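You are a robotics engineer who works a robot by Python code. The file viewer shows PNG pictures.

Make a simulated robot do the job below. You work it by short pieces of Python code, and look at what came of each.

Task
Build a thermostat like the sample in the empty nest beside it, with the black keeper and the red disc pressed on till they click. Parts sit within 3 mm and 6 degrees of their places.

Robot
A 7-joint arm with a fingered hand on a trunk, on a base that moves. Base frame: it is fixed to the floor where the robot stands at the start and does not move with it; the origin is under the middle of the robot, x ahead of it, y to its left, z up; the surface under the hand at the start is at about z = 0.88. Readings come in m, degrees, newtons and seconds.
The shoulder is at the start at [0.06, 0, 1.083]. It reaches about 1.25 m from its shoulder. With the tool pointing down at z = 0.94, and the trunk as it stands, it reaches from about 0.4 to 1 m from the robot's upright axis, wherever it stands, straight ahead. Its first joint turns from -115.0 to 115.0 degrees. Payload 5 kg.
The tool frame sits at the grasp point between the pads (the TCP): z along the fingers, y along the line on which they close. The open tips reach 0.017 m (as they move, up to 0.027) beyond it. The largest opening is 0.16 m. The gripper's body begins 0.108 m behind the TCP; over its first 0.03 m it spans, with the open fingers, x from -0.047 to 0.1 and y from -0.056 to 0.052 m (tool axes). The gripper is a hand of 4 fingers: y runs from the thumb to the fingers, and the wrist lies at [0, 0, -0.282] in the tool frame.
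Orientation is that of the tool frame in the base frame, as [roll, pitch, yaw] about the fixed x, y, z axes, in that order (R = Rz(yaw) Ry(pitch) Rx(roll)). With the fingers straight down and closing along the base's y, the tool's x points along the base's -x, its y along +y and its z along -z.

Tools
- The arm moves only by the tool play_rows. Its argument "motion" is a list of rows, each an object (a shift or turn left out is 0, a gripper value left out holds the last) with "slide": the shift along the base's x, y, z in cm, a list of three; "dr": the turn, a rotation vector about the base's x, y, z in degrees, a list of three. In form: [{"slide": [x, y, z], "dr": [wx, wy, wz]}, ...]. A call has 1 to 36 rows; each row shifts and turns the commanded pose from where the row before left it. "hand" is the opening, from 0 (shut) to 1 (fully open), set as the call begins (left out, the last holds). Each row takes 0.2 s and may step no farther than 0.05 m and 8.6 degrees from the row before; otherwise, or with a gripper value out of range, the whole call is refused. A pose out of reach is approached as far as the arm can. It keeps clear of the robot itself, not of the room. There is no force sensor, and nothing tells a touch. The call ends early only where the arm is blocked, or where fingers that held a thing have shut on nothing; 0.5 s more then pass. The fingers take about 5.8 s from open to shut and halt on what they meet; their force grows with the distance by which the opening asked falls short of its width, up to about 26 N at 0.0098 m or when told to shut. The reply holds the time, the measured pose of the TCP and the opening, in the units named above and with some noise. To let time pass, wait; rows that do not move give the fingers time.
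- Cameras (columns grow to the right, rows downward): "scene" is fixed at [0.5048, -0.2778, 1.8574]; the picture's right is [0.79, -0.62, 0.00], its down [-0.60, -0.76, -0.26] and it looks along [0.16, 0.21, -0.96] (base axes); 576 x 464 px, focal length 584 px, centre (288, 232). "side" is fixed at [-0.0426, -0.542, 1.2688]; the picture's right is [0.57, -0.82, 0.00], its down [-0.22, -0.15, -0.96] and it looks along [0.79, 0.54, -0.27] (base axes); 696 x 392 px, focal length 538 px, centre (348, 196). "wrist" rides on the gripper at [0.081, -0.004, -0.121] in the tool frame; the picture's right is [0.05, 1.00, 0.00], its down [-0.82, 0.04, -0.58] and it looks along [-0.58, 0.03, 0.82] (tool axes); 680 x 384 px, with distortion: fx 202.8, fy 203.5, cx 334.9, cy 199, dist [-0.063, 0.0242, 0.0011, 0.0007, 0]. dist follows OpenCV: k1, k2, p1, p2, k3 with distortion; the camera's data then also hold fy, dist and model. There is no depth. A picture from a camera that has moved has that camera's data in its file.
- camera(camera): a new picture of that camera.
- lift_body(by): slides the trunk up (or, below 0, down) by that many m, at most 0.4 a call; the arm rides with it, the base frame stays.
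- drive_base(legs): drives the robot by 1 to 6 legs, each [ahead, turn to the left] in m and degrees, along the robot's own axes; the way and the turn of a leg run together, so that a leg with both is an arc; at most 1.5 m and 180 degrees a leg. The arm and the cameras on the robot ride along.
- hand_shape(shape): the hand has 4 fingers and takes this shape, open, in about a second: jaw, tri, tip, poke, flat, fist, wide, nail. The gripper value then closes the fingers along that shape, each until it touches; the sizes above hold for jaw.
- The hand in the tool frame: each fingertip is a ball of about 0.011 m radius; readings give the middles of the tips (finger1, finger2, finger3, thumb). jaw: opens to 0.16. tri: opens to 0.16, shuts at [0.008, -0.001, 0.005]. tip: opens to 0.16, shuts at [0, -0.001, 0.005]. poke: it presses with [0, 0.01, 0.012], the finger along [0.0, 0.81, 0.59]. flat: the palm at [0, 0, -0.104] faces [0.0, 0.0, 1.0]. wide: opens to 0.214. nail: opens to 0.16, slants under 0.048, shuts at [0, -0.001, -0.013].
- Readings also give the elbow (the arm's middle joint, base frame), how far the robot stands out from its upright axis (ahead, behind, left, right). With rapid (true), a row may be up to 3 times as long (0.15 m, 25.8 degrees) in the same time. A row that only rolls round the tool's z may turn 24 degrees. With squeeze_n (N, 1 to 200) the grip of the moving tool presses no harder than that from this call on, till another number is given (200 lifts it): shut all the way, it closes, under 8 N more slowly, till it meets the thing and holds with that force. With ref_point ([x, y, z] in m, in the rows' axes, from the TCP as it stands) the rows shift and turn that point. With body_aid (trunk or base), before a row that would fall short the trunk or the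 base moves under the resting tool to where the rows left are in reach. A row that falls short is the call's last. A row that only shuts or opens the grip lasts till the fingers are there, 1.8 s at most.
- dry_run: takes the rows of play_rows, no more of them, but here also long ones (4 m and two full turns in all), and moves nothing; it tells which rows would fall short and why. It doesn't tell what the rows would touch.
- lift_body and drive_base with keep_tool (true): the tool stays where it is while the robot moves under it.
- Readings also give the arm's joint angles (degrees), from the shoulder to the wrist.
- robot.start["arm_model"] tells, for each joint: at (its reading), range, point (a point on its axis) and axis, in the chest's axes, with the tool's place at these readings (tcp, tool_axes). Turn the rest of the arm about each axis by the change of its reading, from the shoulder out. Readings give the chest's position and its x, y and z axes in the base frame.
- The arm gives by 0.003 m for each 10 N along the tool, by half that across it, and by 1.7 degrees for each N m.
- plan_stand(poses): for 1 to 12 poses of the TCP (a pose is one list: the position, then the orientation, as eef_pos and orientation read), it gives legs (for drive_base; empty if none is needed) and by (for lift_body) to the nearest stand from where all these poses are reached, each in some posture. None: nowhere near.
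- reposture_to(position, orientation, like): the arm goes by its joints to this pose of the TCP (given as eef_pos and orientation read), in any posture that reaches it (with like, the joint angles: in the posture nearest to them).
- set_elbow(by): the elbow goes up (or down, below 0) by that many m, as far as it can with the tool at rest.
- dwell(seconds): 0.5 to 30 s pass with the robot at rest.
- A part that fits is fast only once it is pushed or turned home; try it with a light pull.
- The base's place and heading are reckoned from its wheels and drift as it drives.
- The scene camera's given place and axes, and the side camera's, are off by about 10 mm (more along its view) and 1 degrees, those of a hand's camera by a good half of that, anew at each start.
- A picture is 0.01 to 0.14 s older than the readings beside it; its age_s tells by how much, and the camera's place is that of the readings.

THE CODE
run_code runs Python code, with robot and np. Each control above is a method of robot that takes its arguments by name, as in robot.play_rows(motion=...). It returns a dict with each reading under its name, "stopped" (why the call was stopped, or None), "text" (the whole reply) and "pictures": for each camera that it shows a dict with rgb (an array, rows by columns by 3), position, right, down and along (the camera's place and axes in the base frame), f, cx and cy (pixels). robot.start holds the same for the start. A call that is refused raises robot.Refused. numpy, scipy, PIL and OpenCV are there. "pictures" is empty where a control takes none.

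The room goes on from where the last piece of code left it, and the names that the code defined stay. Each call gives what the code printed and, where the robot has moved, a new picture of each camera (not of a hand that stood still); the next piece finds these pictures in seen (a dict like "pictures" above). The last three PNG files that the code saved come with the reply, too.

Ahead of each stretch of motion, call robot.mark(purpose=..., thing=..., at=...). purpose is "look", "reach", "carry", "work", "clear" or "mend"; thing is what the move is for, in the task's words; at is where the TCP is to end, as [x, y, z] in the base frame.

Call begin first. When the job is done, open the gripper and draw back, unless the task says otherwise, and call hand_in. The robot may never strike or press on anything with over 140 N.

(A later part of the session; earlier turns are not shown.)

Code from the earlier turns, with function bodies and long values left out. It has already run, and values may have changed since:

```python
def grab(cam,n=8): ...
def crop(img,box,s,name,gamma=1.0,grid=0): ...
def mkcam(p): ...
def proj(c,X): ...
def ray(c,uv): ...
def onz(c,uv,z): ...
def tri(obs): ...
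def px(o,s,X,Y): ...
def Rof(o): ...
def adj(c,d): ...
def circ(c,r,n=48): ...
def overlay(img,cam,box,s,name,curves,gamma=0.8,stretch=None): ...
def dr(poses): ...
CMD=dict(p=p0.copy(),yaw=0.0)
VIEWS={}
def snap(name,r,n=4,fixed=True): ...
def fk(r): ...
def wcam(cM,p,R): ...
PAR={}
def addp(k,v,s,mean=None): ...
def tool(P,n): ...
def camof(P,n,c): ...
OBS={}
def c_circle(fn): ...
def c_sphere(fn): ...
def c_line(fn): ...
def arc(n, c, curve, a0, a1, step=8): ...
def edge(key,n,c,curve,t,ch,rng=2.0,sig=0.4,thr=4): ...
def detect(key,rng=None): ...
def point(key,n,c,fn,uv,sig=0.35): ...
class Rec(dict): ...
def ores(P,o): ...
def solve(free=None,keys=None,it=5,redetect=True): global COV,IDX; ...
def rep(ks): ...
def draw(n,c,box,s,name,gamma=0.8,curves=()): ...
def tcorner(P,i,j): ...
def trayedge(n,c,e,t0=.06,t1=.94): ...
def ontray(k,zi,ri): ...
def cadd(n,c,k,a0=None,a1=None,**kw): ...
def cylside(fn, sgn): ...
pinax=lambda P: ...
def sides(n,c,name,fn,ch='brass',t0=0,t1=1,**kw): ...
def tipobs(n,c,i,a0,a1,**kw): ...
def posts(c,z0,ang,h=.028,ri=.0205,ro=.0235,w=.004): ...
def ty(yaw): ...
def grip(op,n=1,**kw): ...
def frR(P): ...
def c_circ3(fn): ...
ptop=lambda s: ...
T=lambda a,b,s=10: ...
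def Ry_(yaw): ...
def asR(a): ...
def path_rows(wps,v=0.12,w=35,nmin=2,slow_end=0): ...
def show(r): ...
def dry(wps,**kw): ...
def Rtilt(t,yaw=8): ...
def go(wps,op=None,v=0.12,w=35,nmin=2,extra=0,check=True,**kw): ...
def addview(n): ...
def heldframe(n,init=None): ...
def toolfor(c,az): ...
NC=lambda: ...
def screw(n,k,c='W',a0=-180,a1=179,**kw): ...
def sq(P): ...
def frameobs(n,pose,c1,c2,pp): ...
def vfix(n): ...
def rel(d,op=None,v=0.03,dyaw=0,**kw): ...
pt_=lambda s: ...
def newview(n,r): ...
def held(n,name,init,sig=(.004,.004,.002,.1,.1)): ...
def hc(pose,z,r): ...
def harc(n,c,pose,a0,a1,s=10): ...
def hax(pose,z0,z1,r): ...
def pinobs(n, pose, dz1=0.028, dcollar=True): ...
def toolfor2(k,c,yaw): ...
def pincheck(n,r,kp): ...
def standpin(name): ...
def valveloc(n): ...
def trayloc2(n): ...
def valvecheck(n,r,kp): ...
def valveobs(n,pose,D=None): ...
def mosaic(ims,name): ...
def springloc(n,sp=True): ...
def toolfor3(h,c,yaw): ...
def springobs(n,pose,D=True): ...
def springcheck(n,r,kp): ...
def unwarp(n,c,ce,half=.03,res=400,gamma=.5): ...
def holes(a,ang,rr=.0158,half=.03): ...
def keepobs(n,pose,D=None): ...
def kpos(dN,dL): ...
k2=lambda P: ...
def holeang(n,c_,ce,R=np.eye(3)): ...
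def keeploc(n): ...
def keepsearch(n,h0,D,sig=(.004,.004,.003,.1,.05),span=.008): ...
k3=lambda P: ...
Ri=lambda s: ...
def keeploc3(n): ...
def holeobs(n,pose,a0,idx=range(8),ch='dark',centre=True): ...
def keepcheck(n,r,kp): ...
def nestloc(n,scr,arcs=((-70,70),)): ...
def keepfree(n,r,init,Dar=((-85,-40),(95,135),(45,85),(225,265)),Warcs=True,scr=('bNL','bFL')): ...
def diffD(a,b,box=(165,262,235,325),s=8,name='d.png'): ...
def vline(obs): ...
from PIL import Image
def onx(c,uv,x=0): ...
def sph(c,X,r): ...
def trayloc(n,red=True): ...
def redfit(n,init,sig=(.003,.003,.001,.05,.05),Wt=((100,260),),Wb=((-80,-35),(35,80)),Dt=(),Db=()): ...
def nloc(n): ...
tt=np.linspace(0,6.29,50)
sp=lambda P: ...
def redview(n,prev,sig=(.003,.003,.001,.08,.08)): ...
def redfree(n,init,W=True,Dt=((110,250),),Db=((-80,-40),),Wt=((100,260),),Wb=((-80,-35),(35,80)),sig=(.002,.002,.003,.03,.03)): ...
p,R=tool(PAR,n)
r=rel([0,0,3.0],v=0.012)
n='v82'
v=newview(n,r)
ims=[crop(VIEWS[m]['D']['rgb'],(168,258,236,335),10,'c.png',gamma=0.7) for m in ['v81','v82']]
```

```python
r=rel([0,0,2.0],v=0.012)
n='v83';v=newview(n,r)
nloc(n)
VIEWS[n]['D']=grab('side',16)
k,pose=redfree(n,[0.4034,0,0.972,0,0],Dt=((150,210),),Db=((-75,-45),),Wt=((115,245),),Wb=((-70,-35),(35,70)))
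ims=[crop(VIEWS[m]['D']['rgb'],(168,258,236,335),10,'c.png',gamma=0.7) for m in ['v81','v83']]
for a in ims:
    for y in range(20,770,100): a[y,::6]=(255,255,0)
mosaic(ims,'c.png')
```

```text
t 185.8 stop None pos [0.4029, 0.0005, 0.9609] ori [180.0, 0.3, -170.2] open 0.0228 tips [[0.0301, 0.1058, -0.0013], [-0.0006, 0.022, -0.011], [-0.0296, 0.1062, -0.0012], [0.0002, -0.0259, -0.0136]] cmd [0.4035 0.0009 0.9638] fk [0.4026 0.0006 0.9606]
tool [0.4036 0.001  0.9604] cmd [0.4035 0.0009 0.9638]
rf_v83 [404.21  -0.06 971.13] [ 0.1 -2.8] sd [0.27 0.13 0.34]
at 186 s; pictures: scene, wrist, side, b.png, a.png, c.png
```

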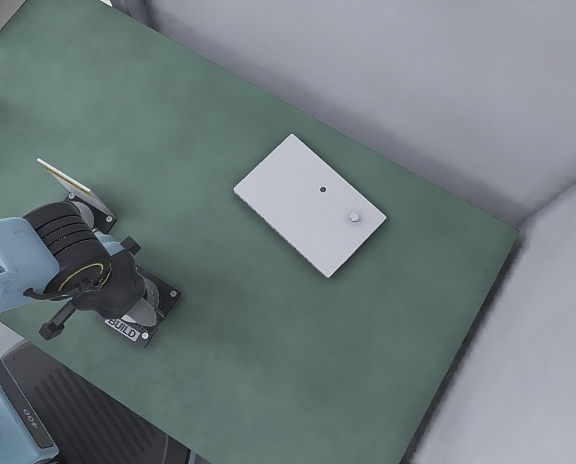

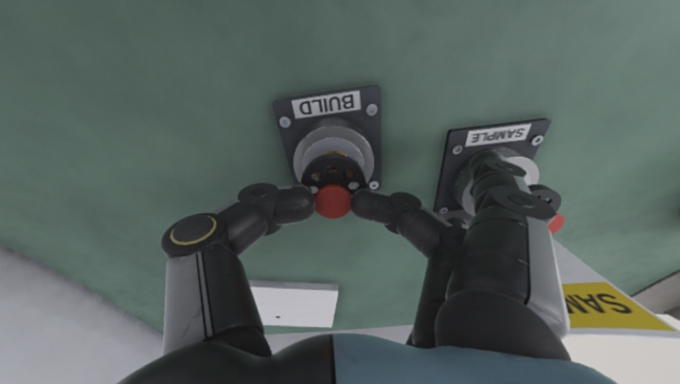

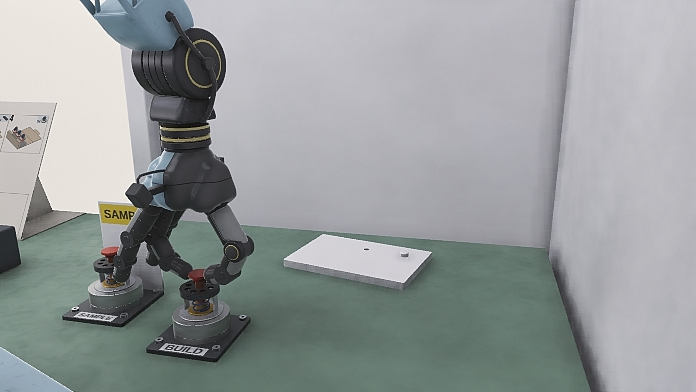

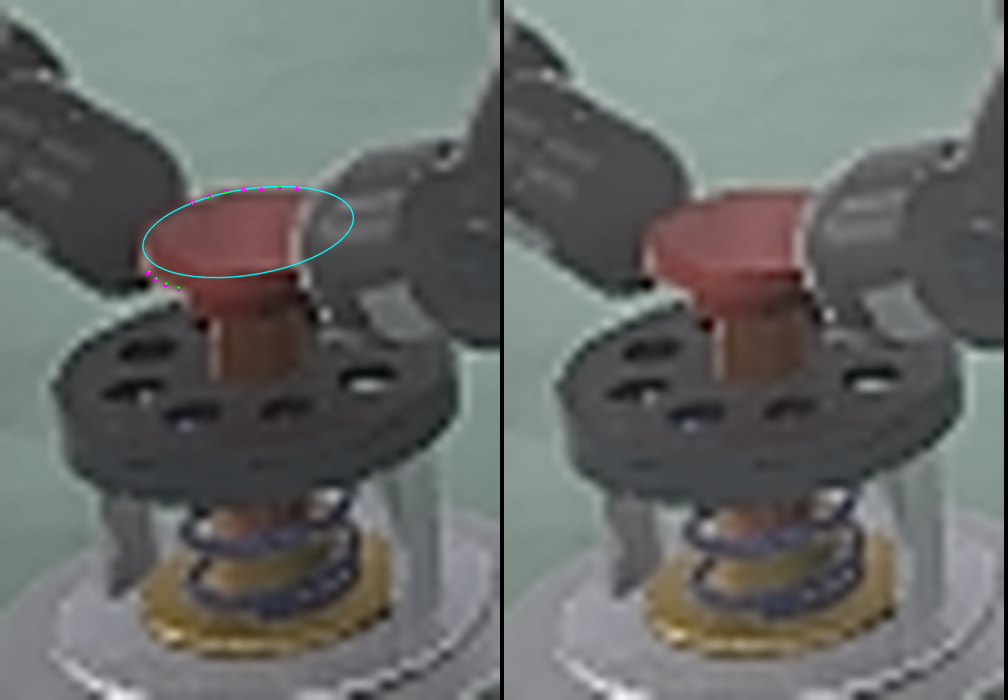

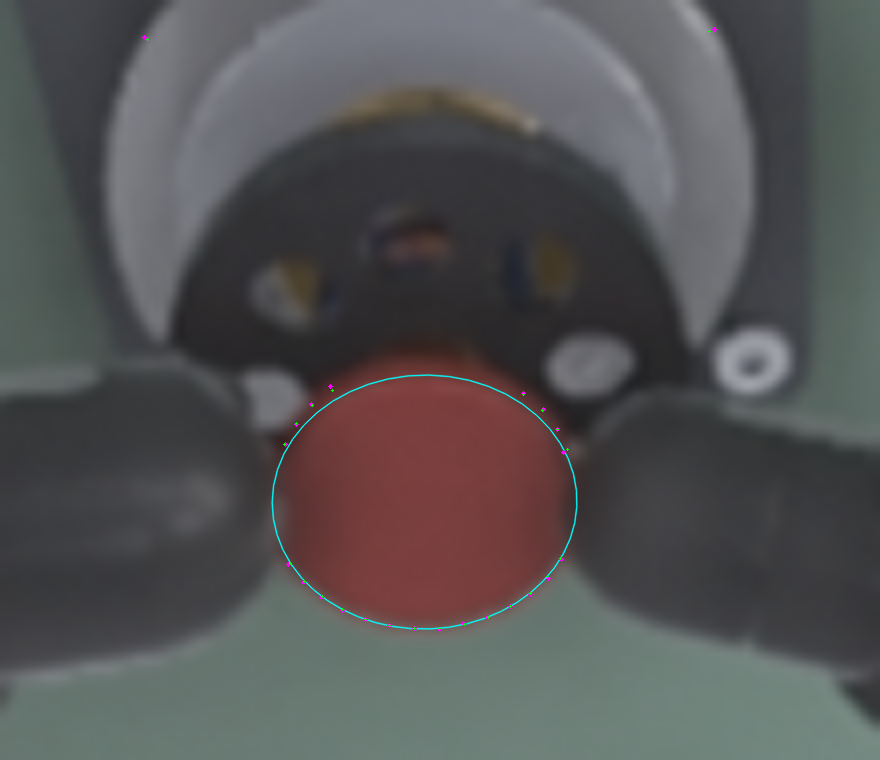

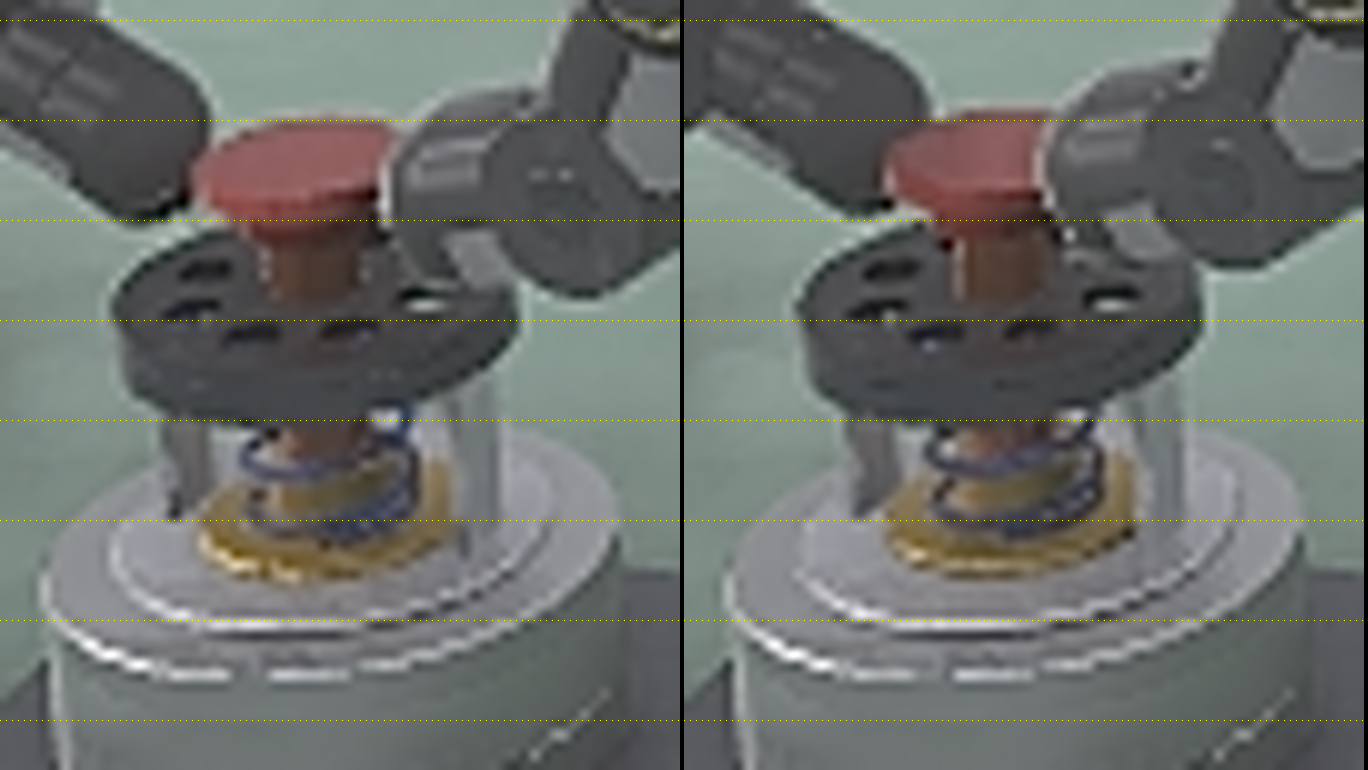

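```python
from scipy.ndimage import map_coordinates, gaussian_filter
from scipy.optimize import least_squares
def shift(a,b,box,c='D'):
    A=gaussian_filter(VIEWS[a][c]['rgb'].astype(float),(0.8,0.8,0));B=gaussian_filter(VIEWS[b][c]['rgb'].astype(float),(0.8,0.8,0))
    x0,y0,x1,y1=box;yy,xx=np.mgrid[y0:y1,x0:x1]
    def f(q): return np.concatenate([(q[2]*map_coordinates(B[...,i],[yy+q[1],xx+q[0]],order=3)+q[3]-A[y0:y1,x0:x1,i]).ravel() for i in range(3)])
    return np.round(least_squares(f,[0.01,0.01,1,0],diff_step=None,x_scale=[1,1,.1,10]).x[:2],2)
boxes=dict(disc=(192,266,202,279),keeper=(171,287,196,303),keepR=(212,288,223,299),spring=(190,302,211,311),valve=(186,310,212,319),flange=(185,318,215,323),nest=(171,323,200,335))
for m in ['v82','v83']:
    print(m,{k:tuple(shift('v81',m,b)) for k,b in boxes.items()})
print('77',{k:tuple(shift('v81','v77',b)) for k,b in boxes.items()})
print('64',{k:tuple(shift('v62','v64',b)) for k,b in boxes.items() if k!='disc'})
print('66',{k:tuple(shift('v67','v66',b)) for k,b in boxes.items() if k!='disc'})
cD=camof(PAR,'v83','D');X=np.array([0.4035,0,0.96])
print([np.round(proj(cD,X+d*0.001)-proj(cD,X),2) for d in np.eye(3)])
```

```text
v82 {'disc': (np.float64(0.75), np.float64(-0.47)), 'keeper': (np.float64(-0.01), np.float64(0.01)), 'keepR': (np.float64(-0.01), np.float64(-0.0)), 'spring': (np.float64(0.06), np.float64(-0.02)), 'valve': (np.float64(-0.03), np.float64(0.06)), 'flange': (np.float64(0.47), np.float64(-0.06)), 'nest': (np.float64(0.03), np.float64(-0.0))}
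v83 {'disc': (np.float64(0.93), np.float64(-0.92)), 'keeper': (np.float64(0.01), np.float64(-0.04)), 'keepR': (np.float64(0.09), np.float64(-0.09)), 'spring': (np.float64(-0.01), np.float64(-0.58)), 'valve': (np.float64(-0.3), np.float64(-0.57)), 'flange': (np.float64(0.41), np.float64(-0.09)), 'nest': (np.float64(0.01), np.float64(-0.02))}
77 {'disc': (np.float64(1.55), np.float64(-0.91)), 'keeper': (np.float64(0.1), np.float64(0.08)), 'keepR': (np.float64(0.04), np.float64(0.01)), 'spring': (np.float64(0.02), np.float64(0.01)), 'valve': (np.float64(-0.01), np.float64(0.02)), 'flange': (np.float64(0.16), np.float64(0.0)), 'nest': (np.float64(-0.01), np.float64(-0.03))}
64 {'keeper': (np.float64(-0.14), np.float64(0.91)), 'keepR': (np.float64(-0.09), np.float64(1.08)), 'spring': (np.float64(-0.1), np.float64(-0.0)), 'valve': (np.float64(-0.1), np.float64(0.0)), 'flange': (np.float64(-0.01), np.float64(0.02)), 'nest': (np.float64(0.0), np.float64(0.01))}
66 {'keeper': (np.float64(-0.23), np.float64(-0.43)), 'keepR': (np.float64(-0.62), np.float64(-5.63)), 'spring': (np.float64(-0.63), np.float64(-0.82)), 'valve': (np.float64(-0.56), np.float64(-0.87)), 'flange': (np.float64(0.63), np.float64(-0.51)), 'nest': (np.float64(0.01), np.float64(0.04))}
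[array([ 0.58, -0.26]), array([-0.51, -0.17]), array([-0.06, -0.69])]
at 186 s; pictures: none, as the robot has not moved
```

```python
r=rel([0,0,-2.0],v=0.012)
robot.mark(purpose='clear',thing='red disc',at=[0.50,-0.06,1.10])
r=grip(0.045)
n='v84';v=newview(n,r)
nloc(n)
VIEWS[n]['D']=grab('side',16)
k,pose=redfree(n,[0.4034,0,0.9705,0,0],Dt=((130,230),),Db=((-75,-45),))
print({k:tuple(float(x) for x in shift('v81',n,b)) for k,b in boxes.items()})
ims=[crop(VIEWS[m]['D']['rgb'],(168,258,236,335),10,'c.png',gamma=0.7) for m in ['v81','v84']]
for a in ims:
    for y in range(20,770,100): a[y,::6]=(255,255,0)
mosaic(ims,'c.png')
```

```text
t 186.5 stop None pos [0.4025, 0.0005, 0.9594] ori [180.0, 0.3, -170.2] open 0.0223 tips [[0.0301, 0.1058, -0.0013], [-0.0006, 0.022, -0.011], [-0.0294, 0.1042, -0.0008], [0.0002, -0.0259, -0.0136]] cmd [0.4035 0.0009 0.9618] fk [0.4024 0.0007 0.9595]
t 188.2 stop None pos [0.4025, 0.0005, 0.9595] ori [180.0, 0.3, -170.2] open 0.0468 tips [[0.0299, 0.1235, -0.0141], [0.0002, 0.033, -0.0113], [-0.0297, 0.1186, -0.0095], [0.0002, -0.0349, -0.0135]] cmd [0.4035 0.0009 0.9618] fk [0.4023 0.001  0.9595]
tool [0.4037 0.0013 0.9592] cmd [0.4035 0.0009 0.9618]
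rf_v84 [403.31   0.45 970.09] [-0.2 -2.2] sd [0.24 0.11 0.3 ]
{'disc': (-0.08, -0.04), 'keeper': (0.1, 0.01), 'keepR': (0.13, -0.08), 'spring': (-0.04, -0.22), 'valve': (-0.1, -0.1), 'flange': (0.1, -0.01), 'nest': (0.02, -0.03)}
at 188 s; pictures: scene, wrist, side, b.png, a.png, c.png
```

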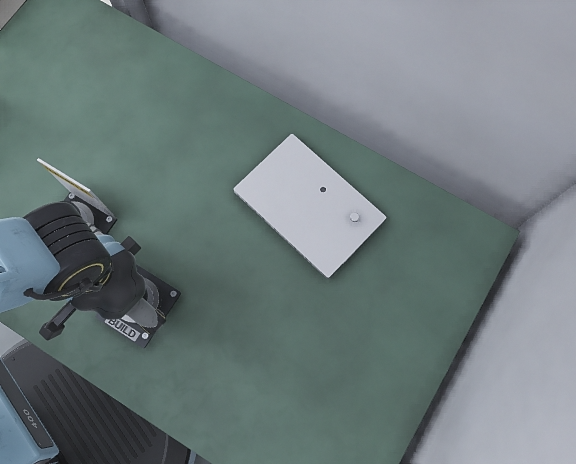

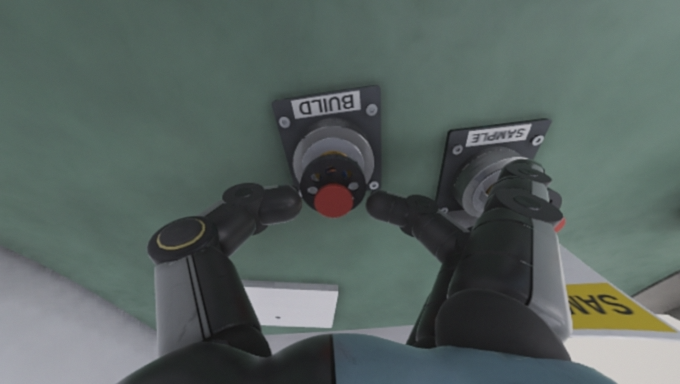

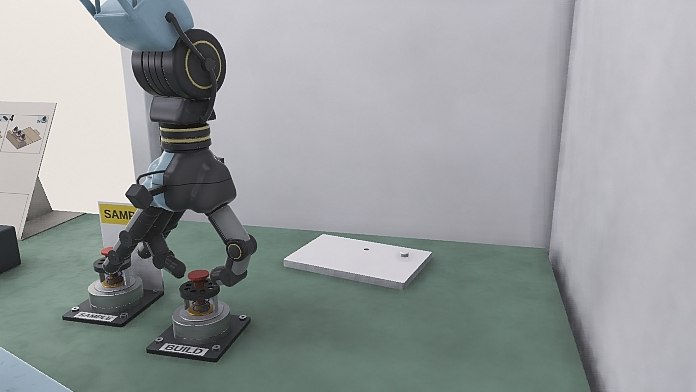

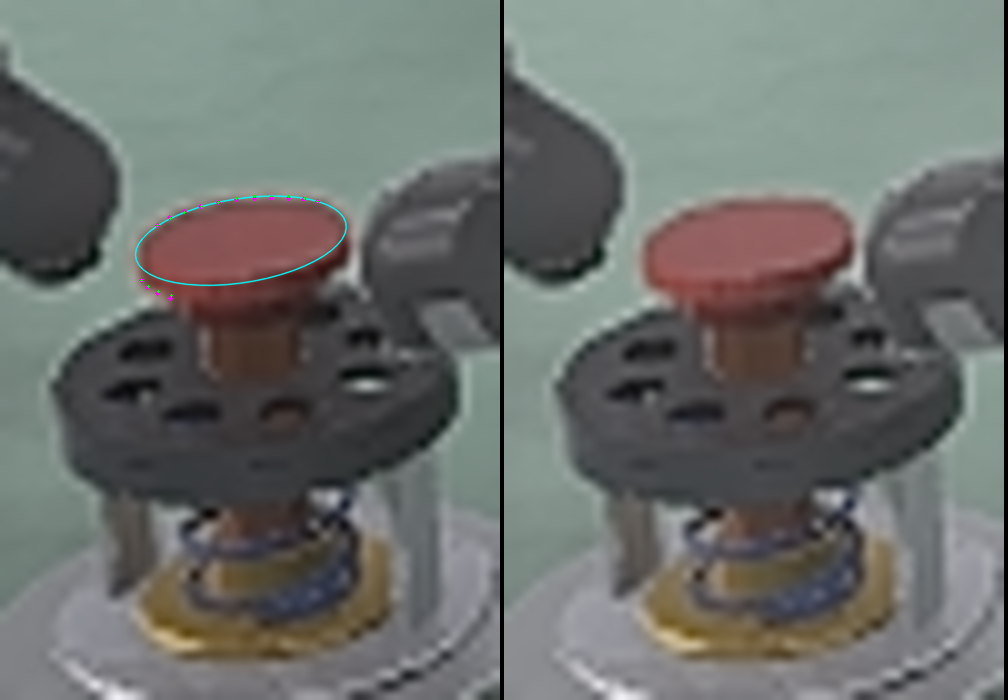

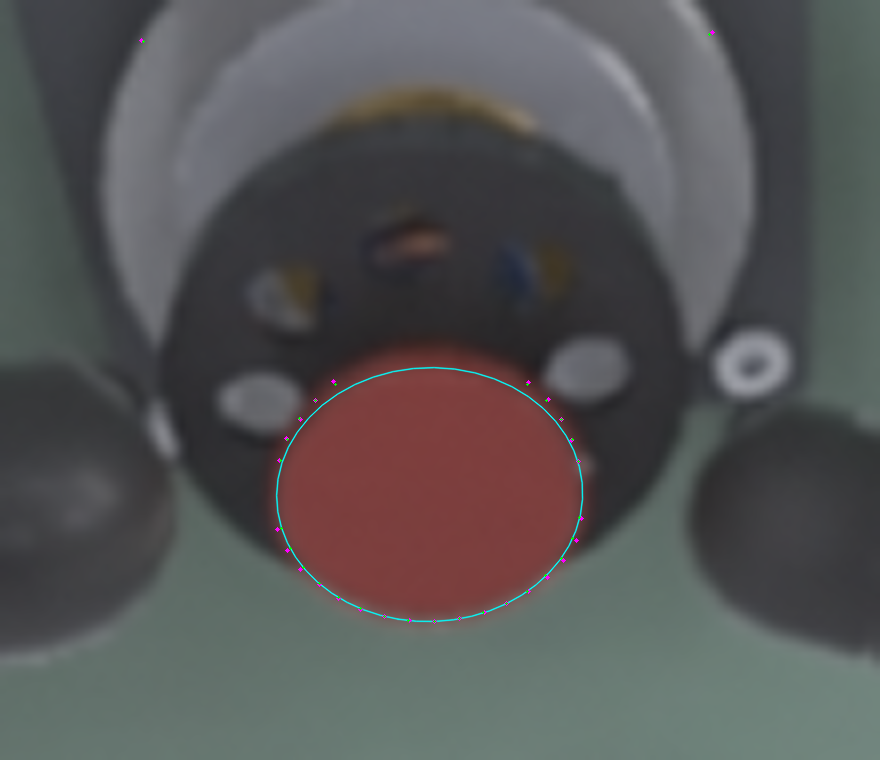

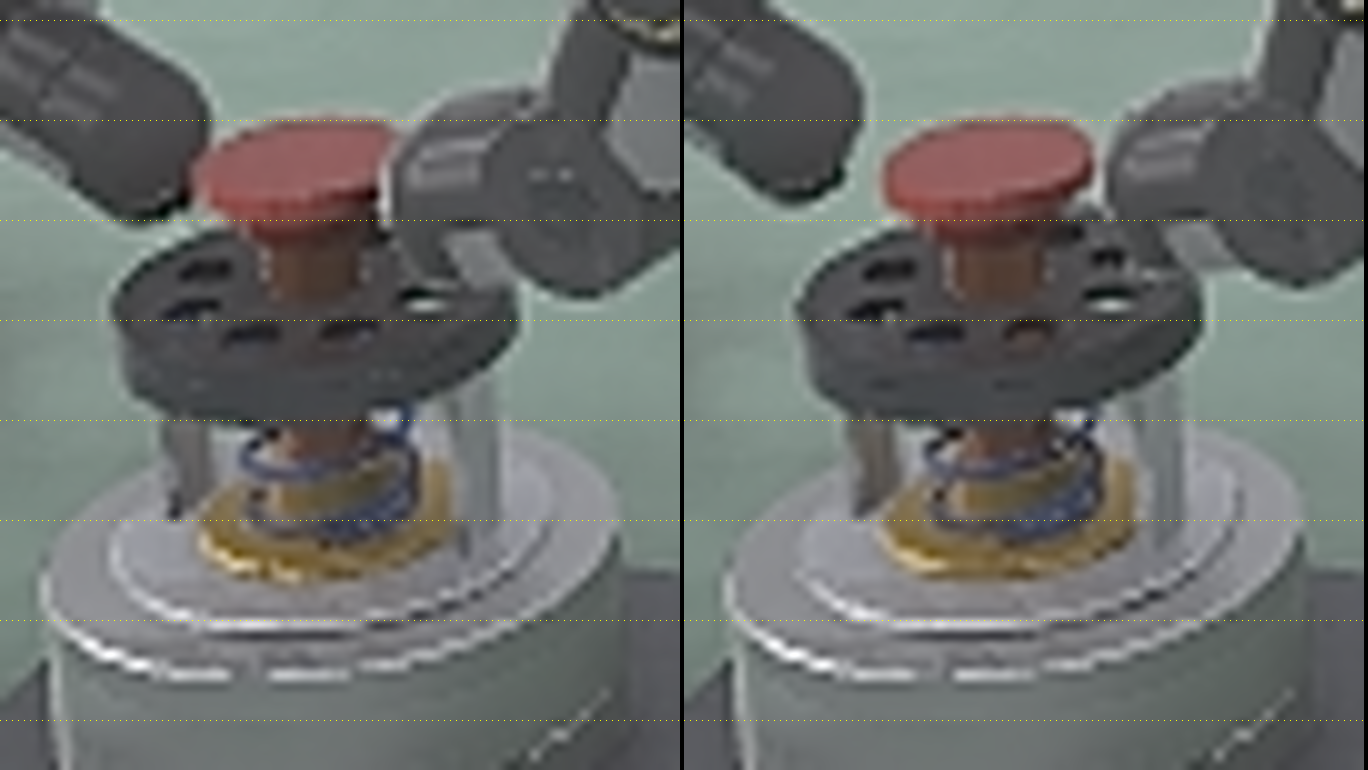

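```python
robot.mark(purpose='clear',thing='thermostat',at=[0.50,0.04,1.14])
r=go([(np.array([0.405,0.0,1.075]),10),(np.array([0.50,0.04,1.14]),10)],op=0.10,v=0.17)
n='v85';v=newview(n,r)
VIEWS[n]['D']=grab('side',16);VIEWS[n]['S']=grab('scene',16)
crop(VIEWS[n]['D']['rgb'],(55,230,260,370),7,'a.png',gamma=0.75)
crop(VIEWS[n]['S']['rgb'],(25,180,195,355),7,'b.png',gamma=0.75)
print({k:tuple(float(x) for x in shift('v84',n,b)) for k,b in boxes.items()})
```

```text
t 190.7 stop None pos [0.4993, 0.0395, 1.141] ori [180.0, 0.3, -170.2] open 0.0987 tips [[0.0303, 0.1247, -0.0156], [-0.0004, 0.06, 0.007], [-0.0298, 0.1239, -0.0141], [-0.0003, -0.0624, 0.0047]] cmd [0.5  0.04 1.14] fk [0.4982 0.0402 1.1403]
{'disc': (-2.33, 0.51), 'keeper': (0.06, 0.17), 'keepR': (0.05, 0.02), 'spring': (0.01, 0.01), 'valve': (-0.08, 0.01), 'flange': (0.23, -0.07), 'nest': (-0.06, -0.1)}
at 191 s; pictures: scene, wrist, side, a.png, b.png
```

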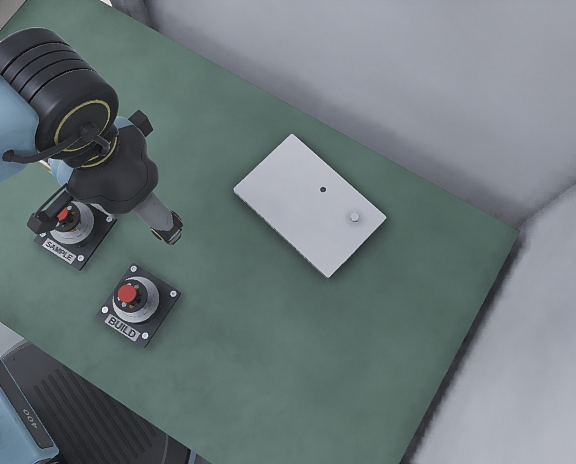

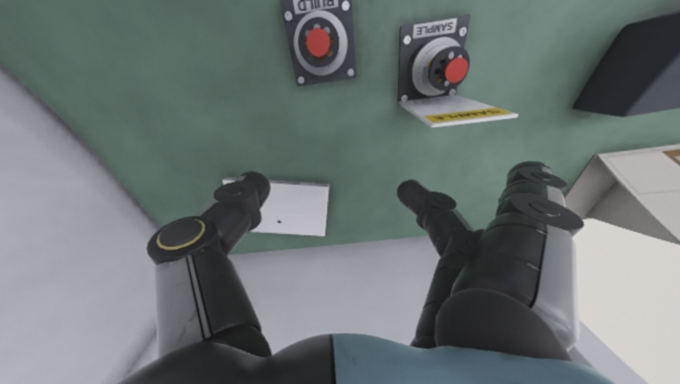

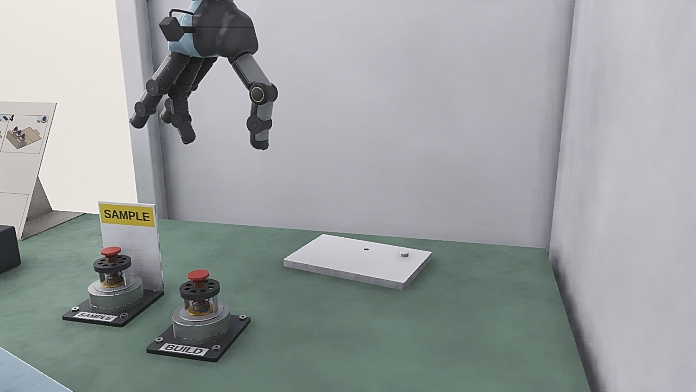

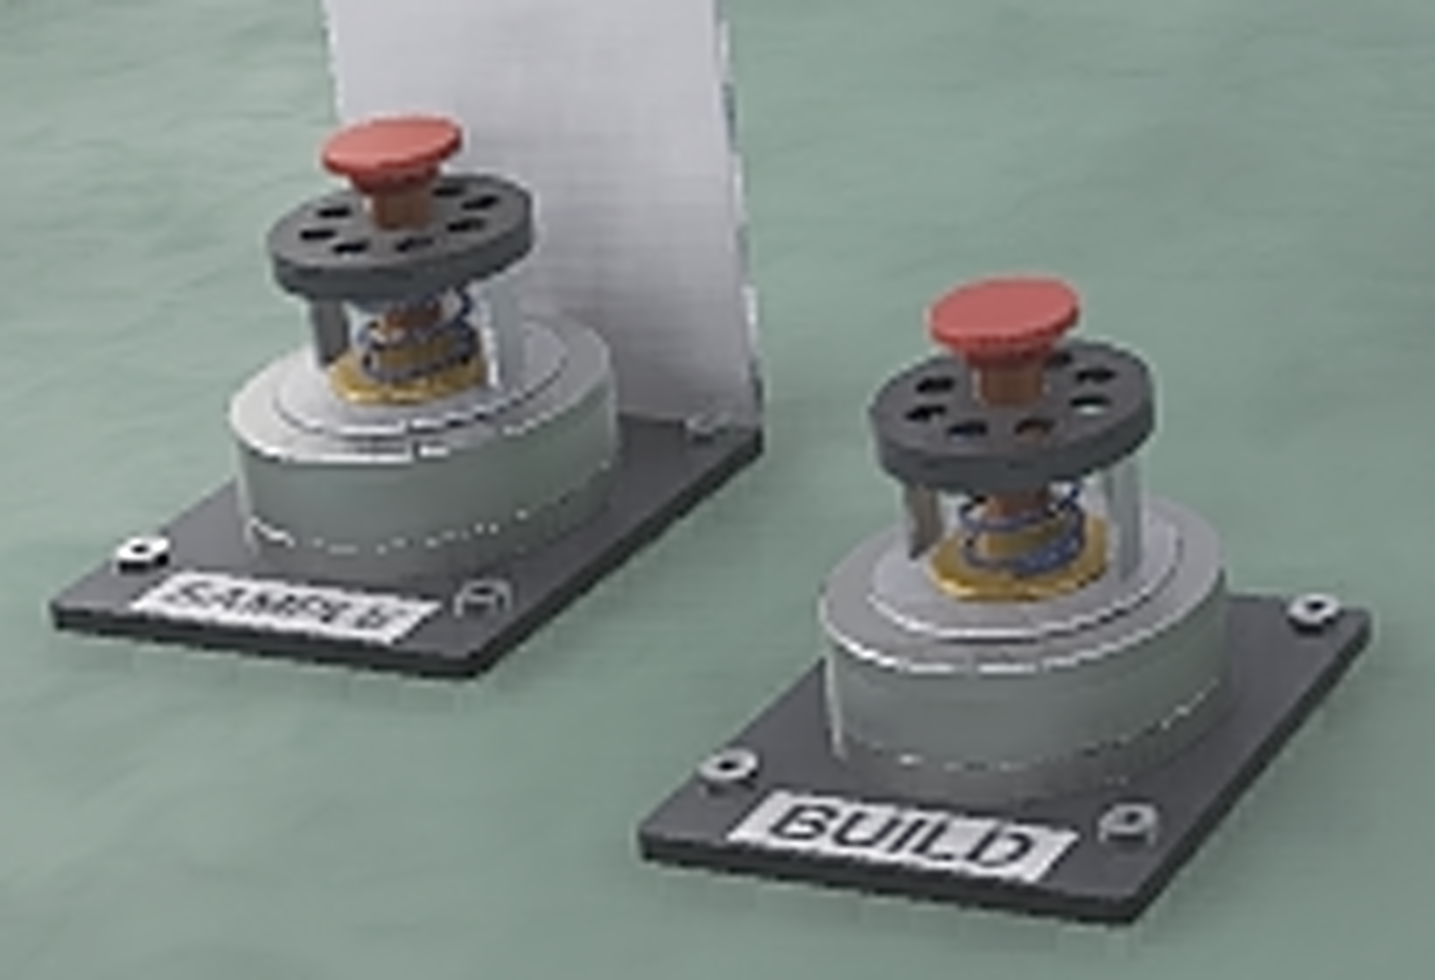

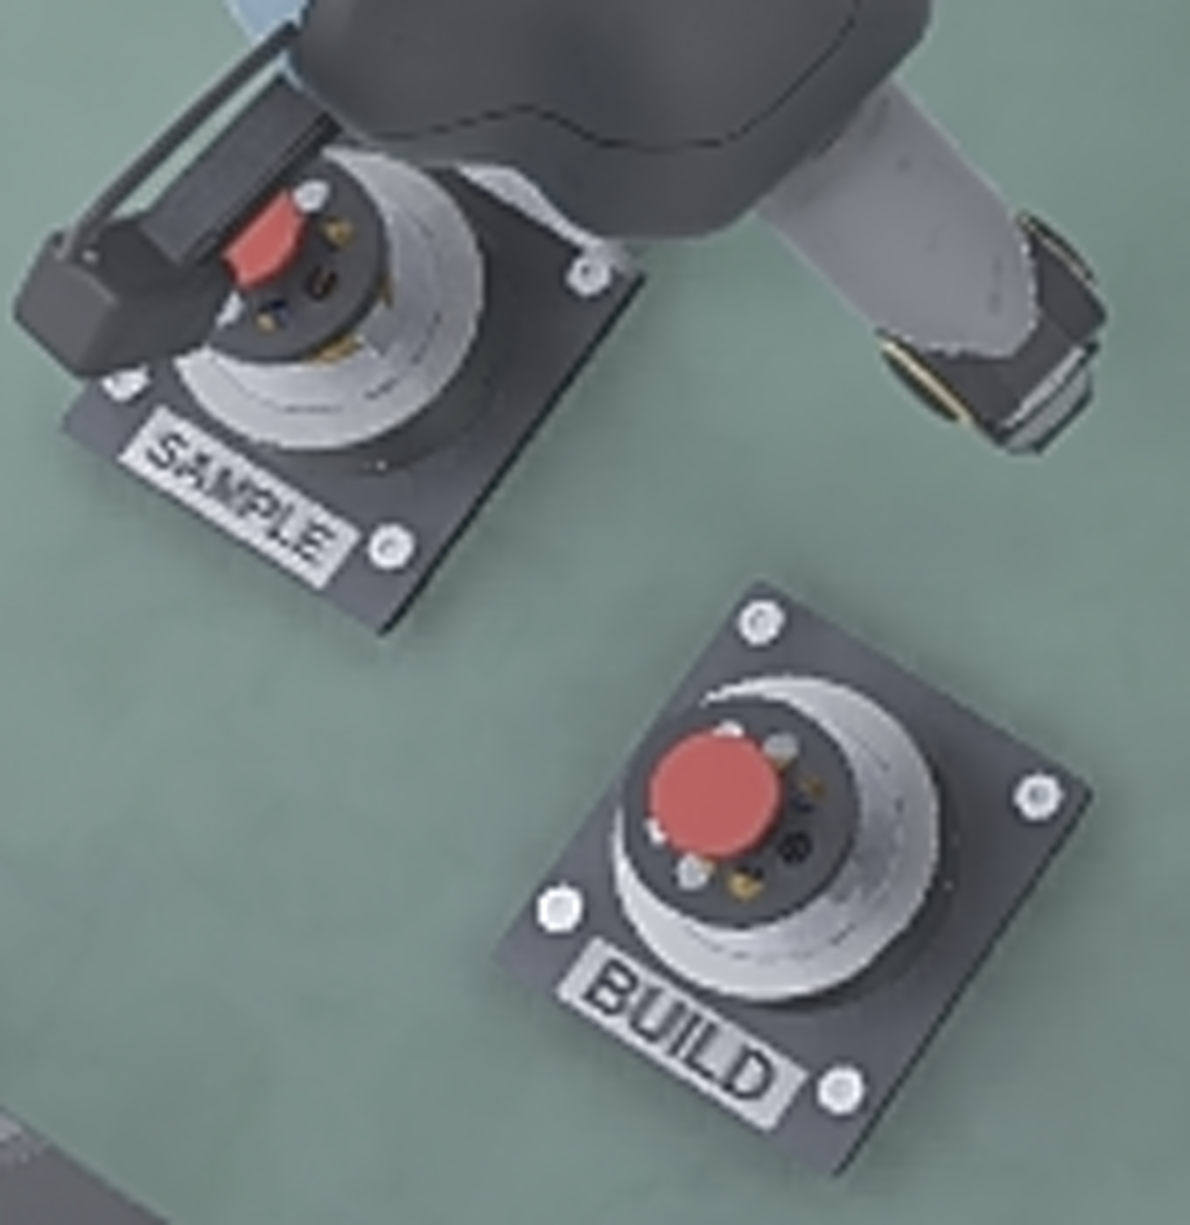

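```python
addp('rend',[0.4034,0.0003,0.9701],[.003,.003,.003])
cT=c_circle(lambda P:(*P['rend'],0.0136));cB=c_circle(lambda P:(P['rend'][0],P['rend'][1],P['rend'][2]-.002,0.0136))
edge('endD',n,'D',cT,arc(n,'D',cT,95,265,10),'red',rng=3)
edge('endS',n,'S',cT,arc(n,'S',cT,95,265,10),'red',rng=3);edge('endS2',n,'S',cB,arc(n,'S',cB,-80,80,10),'red',rng=3)
solve(['rend'],it=6);rep(['rend','sr']);print(PAR['nest'])
print('holes build',holeang('v84','W',np.array([0.4035,0.0001,0.9517])),holeang(n,'D',np.array([0.4035,0.0001,0.9517])),holeang(n,'S',np.array([0.4035,0.0001,0.9517])),'sample',holeang(n,'D',np.r_[PAR['sr'][:2],0.9519]),holeang('v72','S',np.r_[PAR['sr'][:2],0.9519]))
mosaic([draw(m,'D',(168,258,236,335),9,'a.png',curves=[cT(PAR,tt,None)[0]]) for m in ['v84','v85']],'a.png')
mosaic([VIEWS['v0']['D']['rgb'].astype(np.uint8),VIEWS[n]['D']['rgb'].astype(np.uint8)],'b.png')
```

```text
rend [403.77   0.53 970.23] +- [0.15 0.18 0.19]
sr [390.96 177.48 970.07] +- [0.35 0.42 0.43]
[0.4036 0.0007 0.9137 0.0381 0.0197]
holes build 19.0 18.5 20.0 sample 20.0 20.5
at 191 s; pictures: a.png, b.png
```

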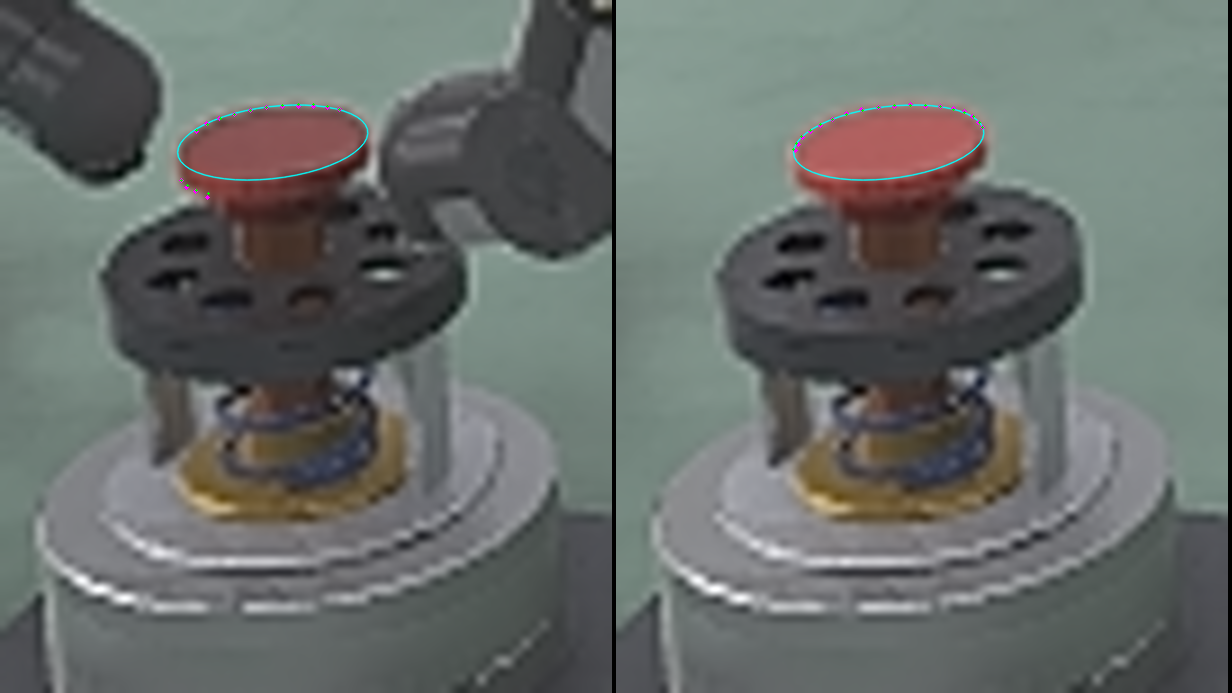

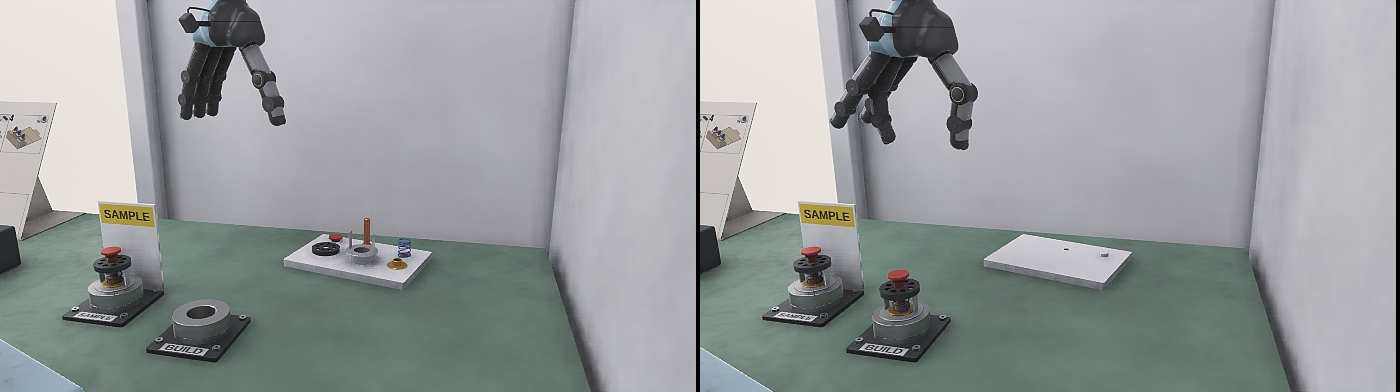

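```python
for m in ['v62','v67','v73','v77','v80','v81','v84']:
    print(m,holeang(m,'W',np.array([0.4035,0.0001,0.9517])),holeang(m,'D',np.array([0.4035,0.0001,0.9517])))
print(PAR['post'],PAR['fs'])
print([k for k in OBS if 'post' in k.lower()])
pb=dict(L=(174,301,186,309),R=(211,299,221,311))
for m in ['v40','v56','v72','v85']:
    print(m,{k:tuple(float(x) for x in shift('v14',m,b)) for k,b in pb.items()},{k:tuple(float(x) for x in shift('v72',m,b)) for k,b in pb.items()})
cD=camof(PAR,n,'D')
for s in (0,180):
    f=lambda a:proj(cD,np.array([0.4035+0.023*np.cos(np.radians(a+s)),0.023*np.sin(np.radians(a+s)),0.93]))
    print(f(-70),f(-69)-f(-70))
ims=[crop(VIEWS[m]['D']['rgb'],(168,292,228,322),14,'a.png',gamma=0.8) for m in ['v14','v72','v85']]
a=np.vstack(ims);a[::5,::70]=(255,255,0);Image.fromarray(a).save('a.png')
```

```text
v62 20.5 4.5
v67 21.5 19.0
v73 20.0 19.0
v77 20.0 19.5
v80 20.0 19.0
v81 19.5 18.5
v84 19.0 19.0
[0.0218 0.0324] [ 0.4038  0.0003  0.9168 -1.237 ]
[]
v40 {'L': (-0.46, -0.14), 'R': (-0.22, -2.94)} {'L': (0.14, 0.06), 'R': (0.16, 0.09)}
v56 {'L': (-0.55, 0.09), 'R': (-0.23, -2.96)} {'L': (0.07, 0.21), 'R': (0.23, 0.16)}
v72 {'L': (-0.48, 0.56), 'R': (-0.38, -0.84)} {'L': (0.0, 0.0), 'R': (-0.0, 0.0)}
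v85 {'L': (-0.37, 0.66), 'R': (-0.13, -1.27)} {'L': (0.04, 0.18), 'R': (0.13, -0.1)}
[216.3437 303.2625] [ 0.1378 -0.1344]
[185.4608 299.6149] [-0.1517  0.1307]
at 191 s; pictures: a.png
```

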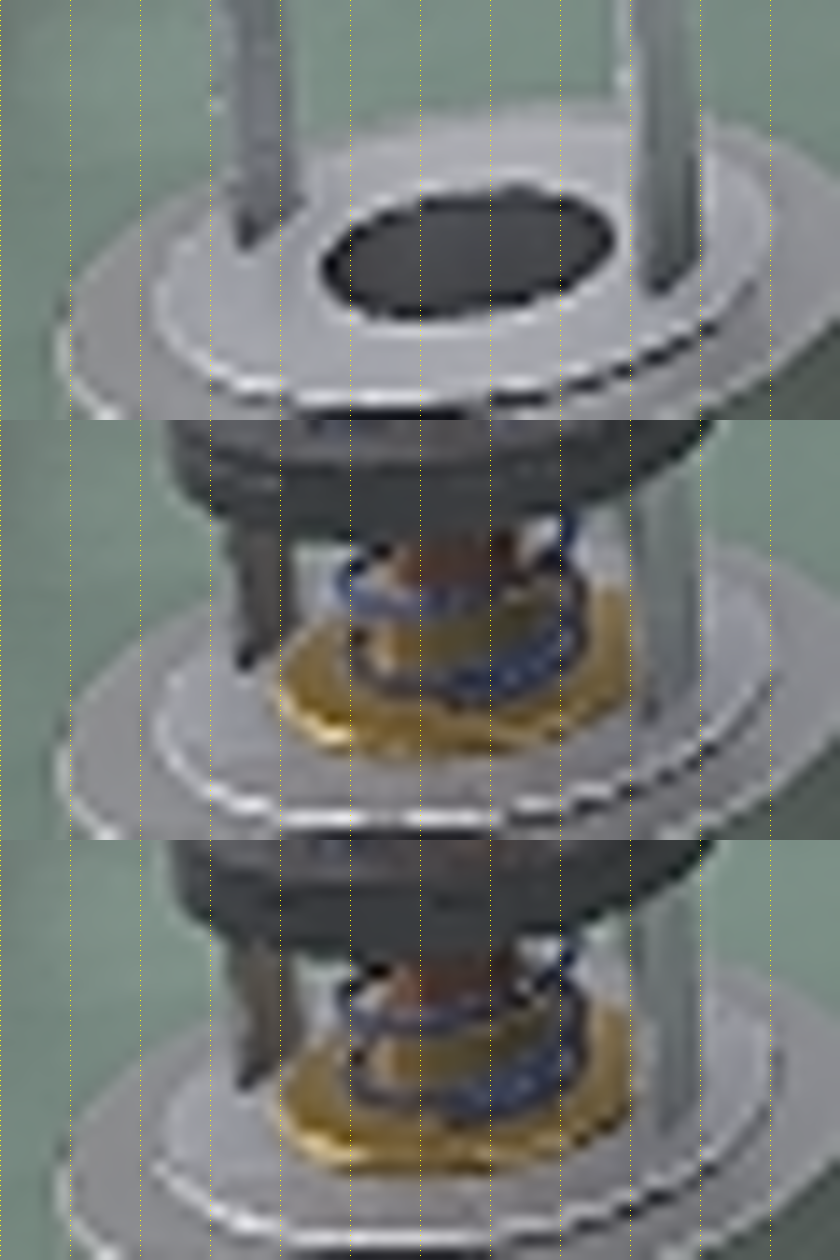

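Request:
hand_in()

```text
Handed in.
```

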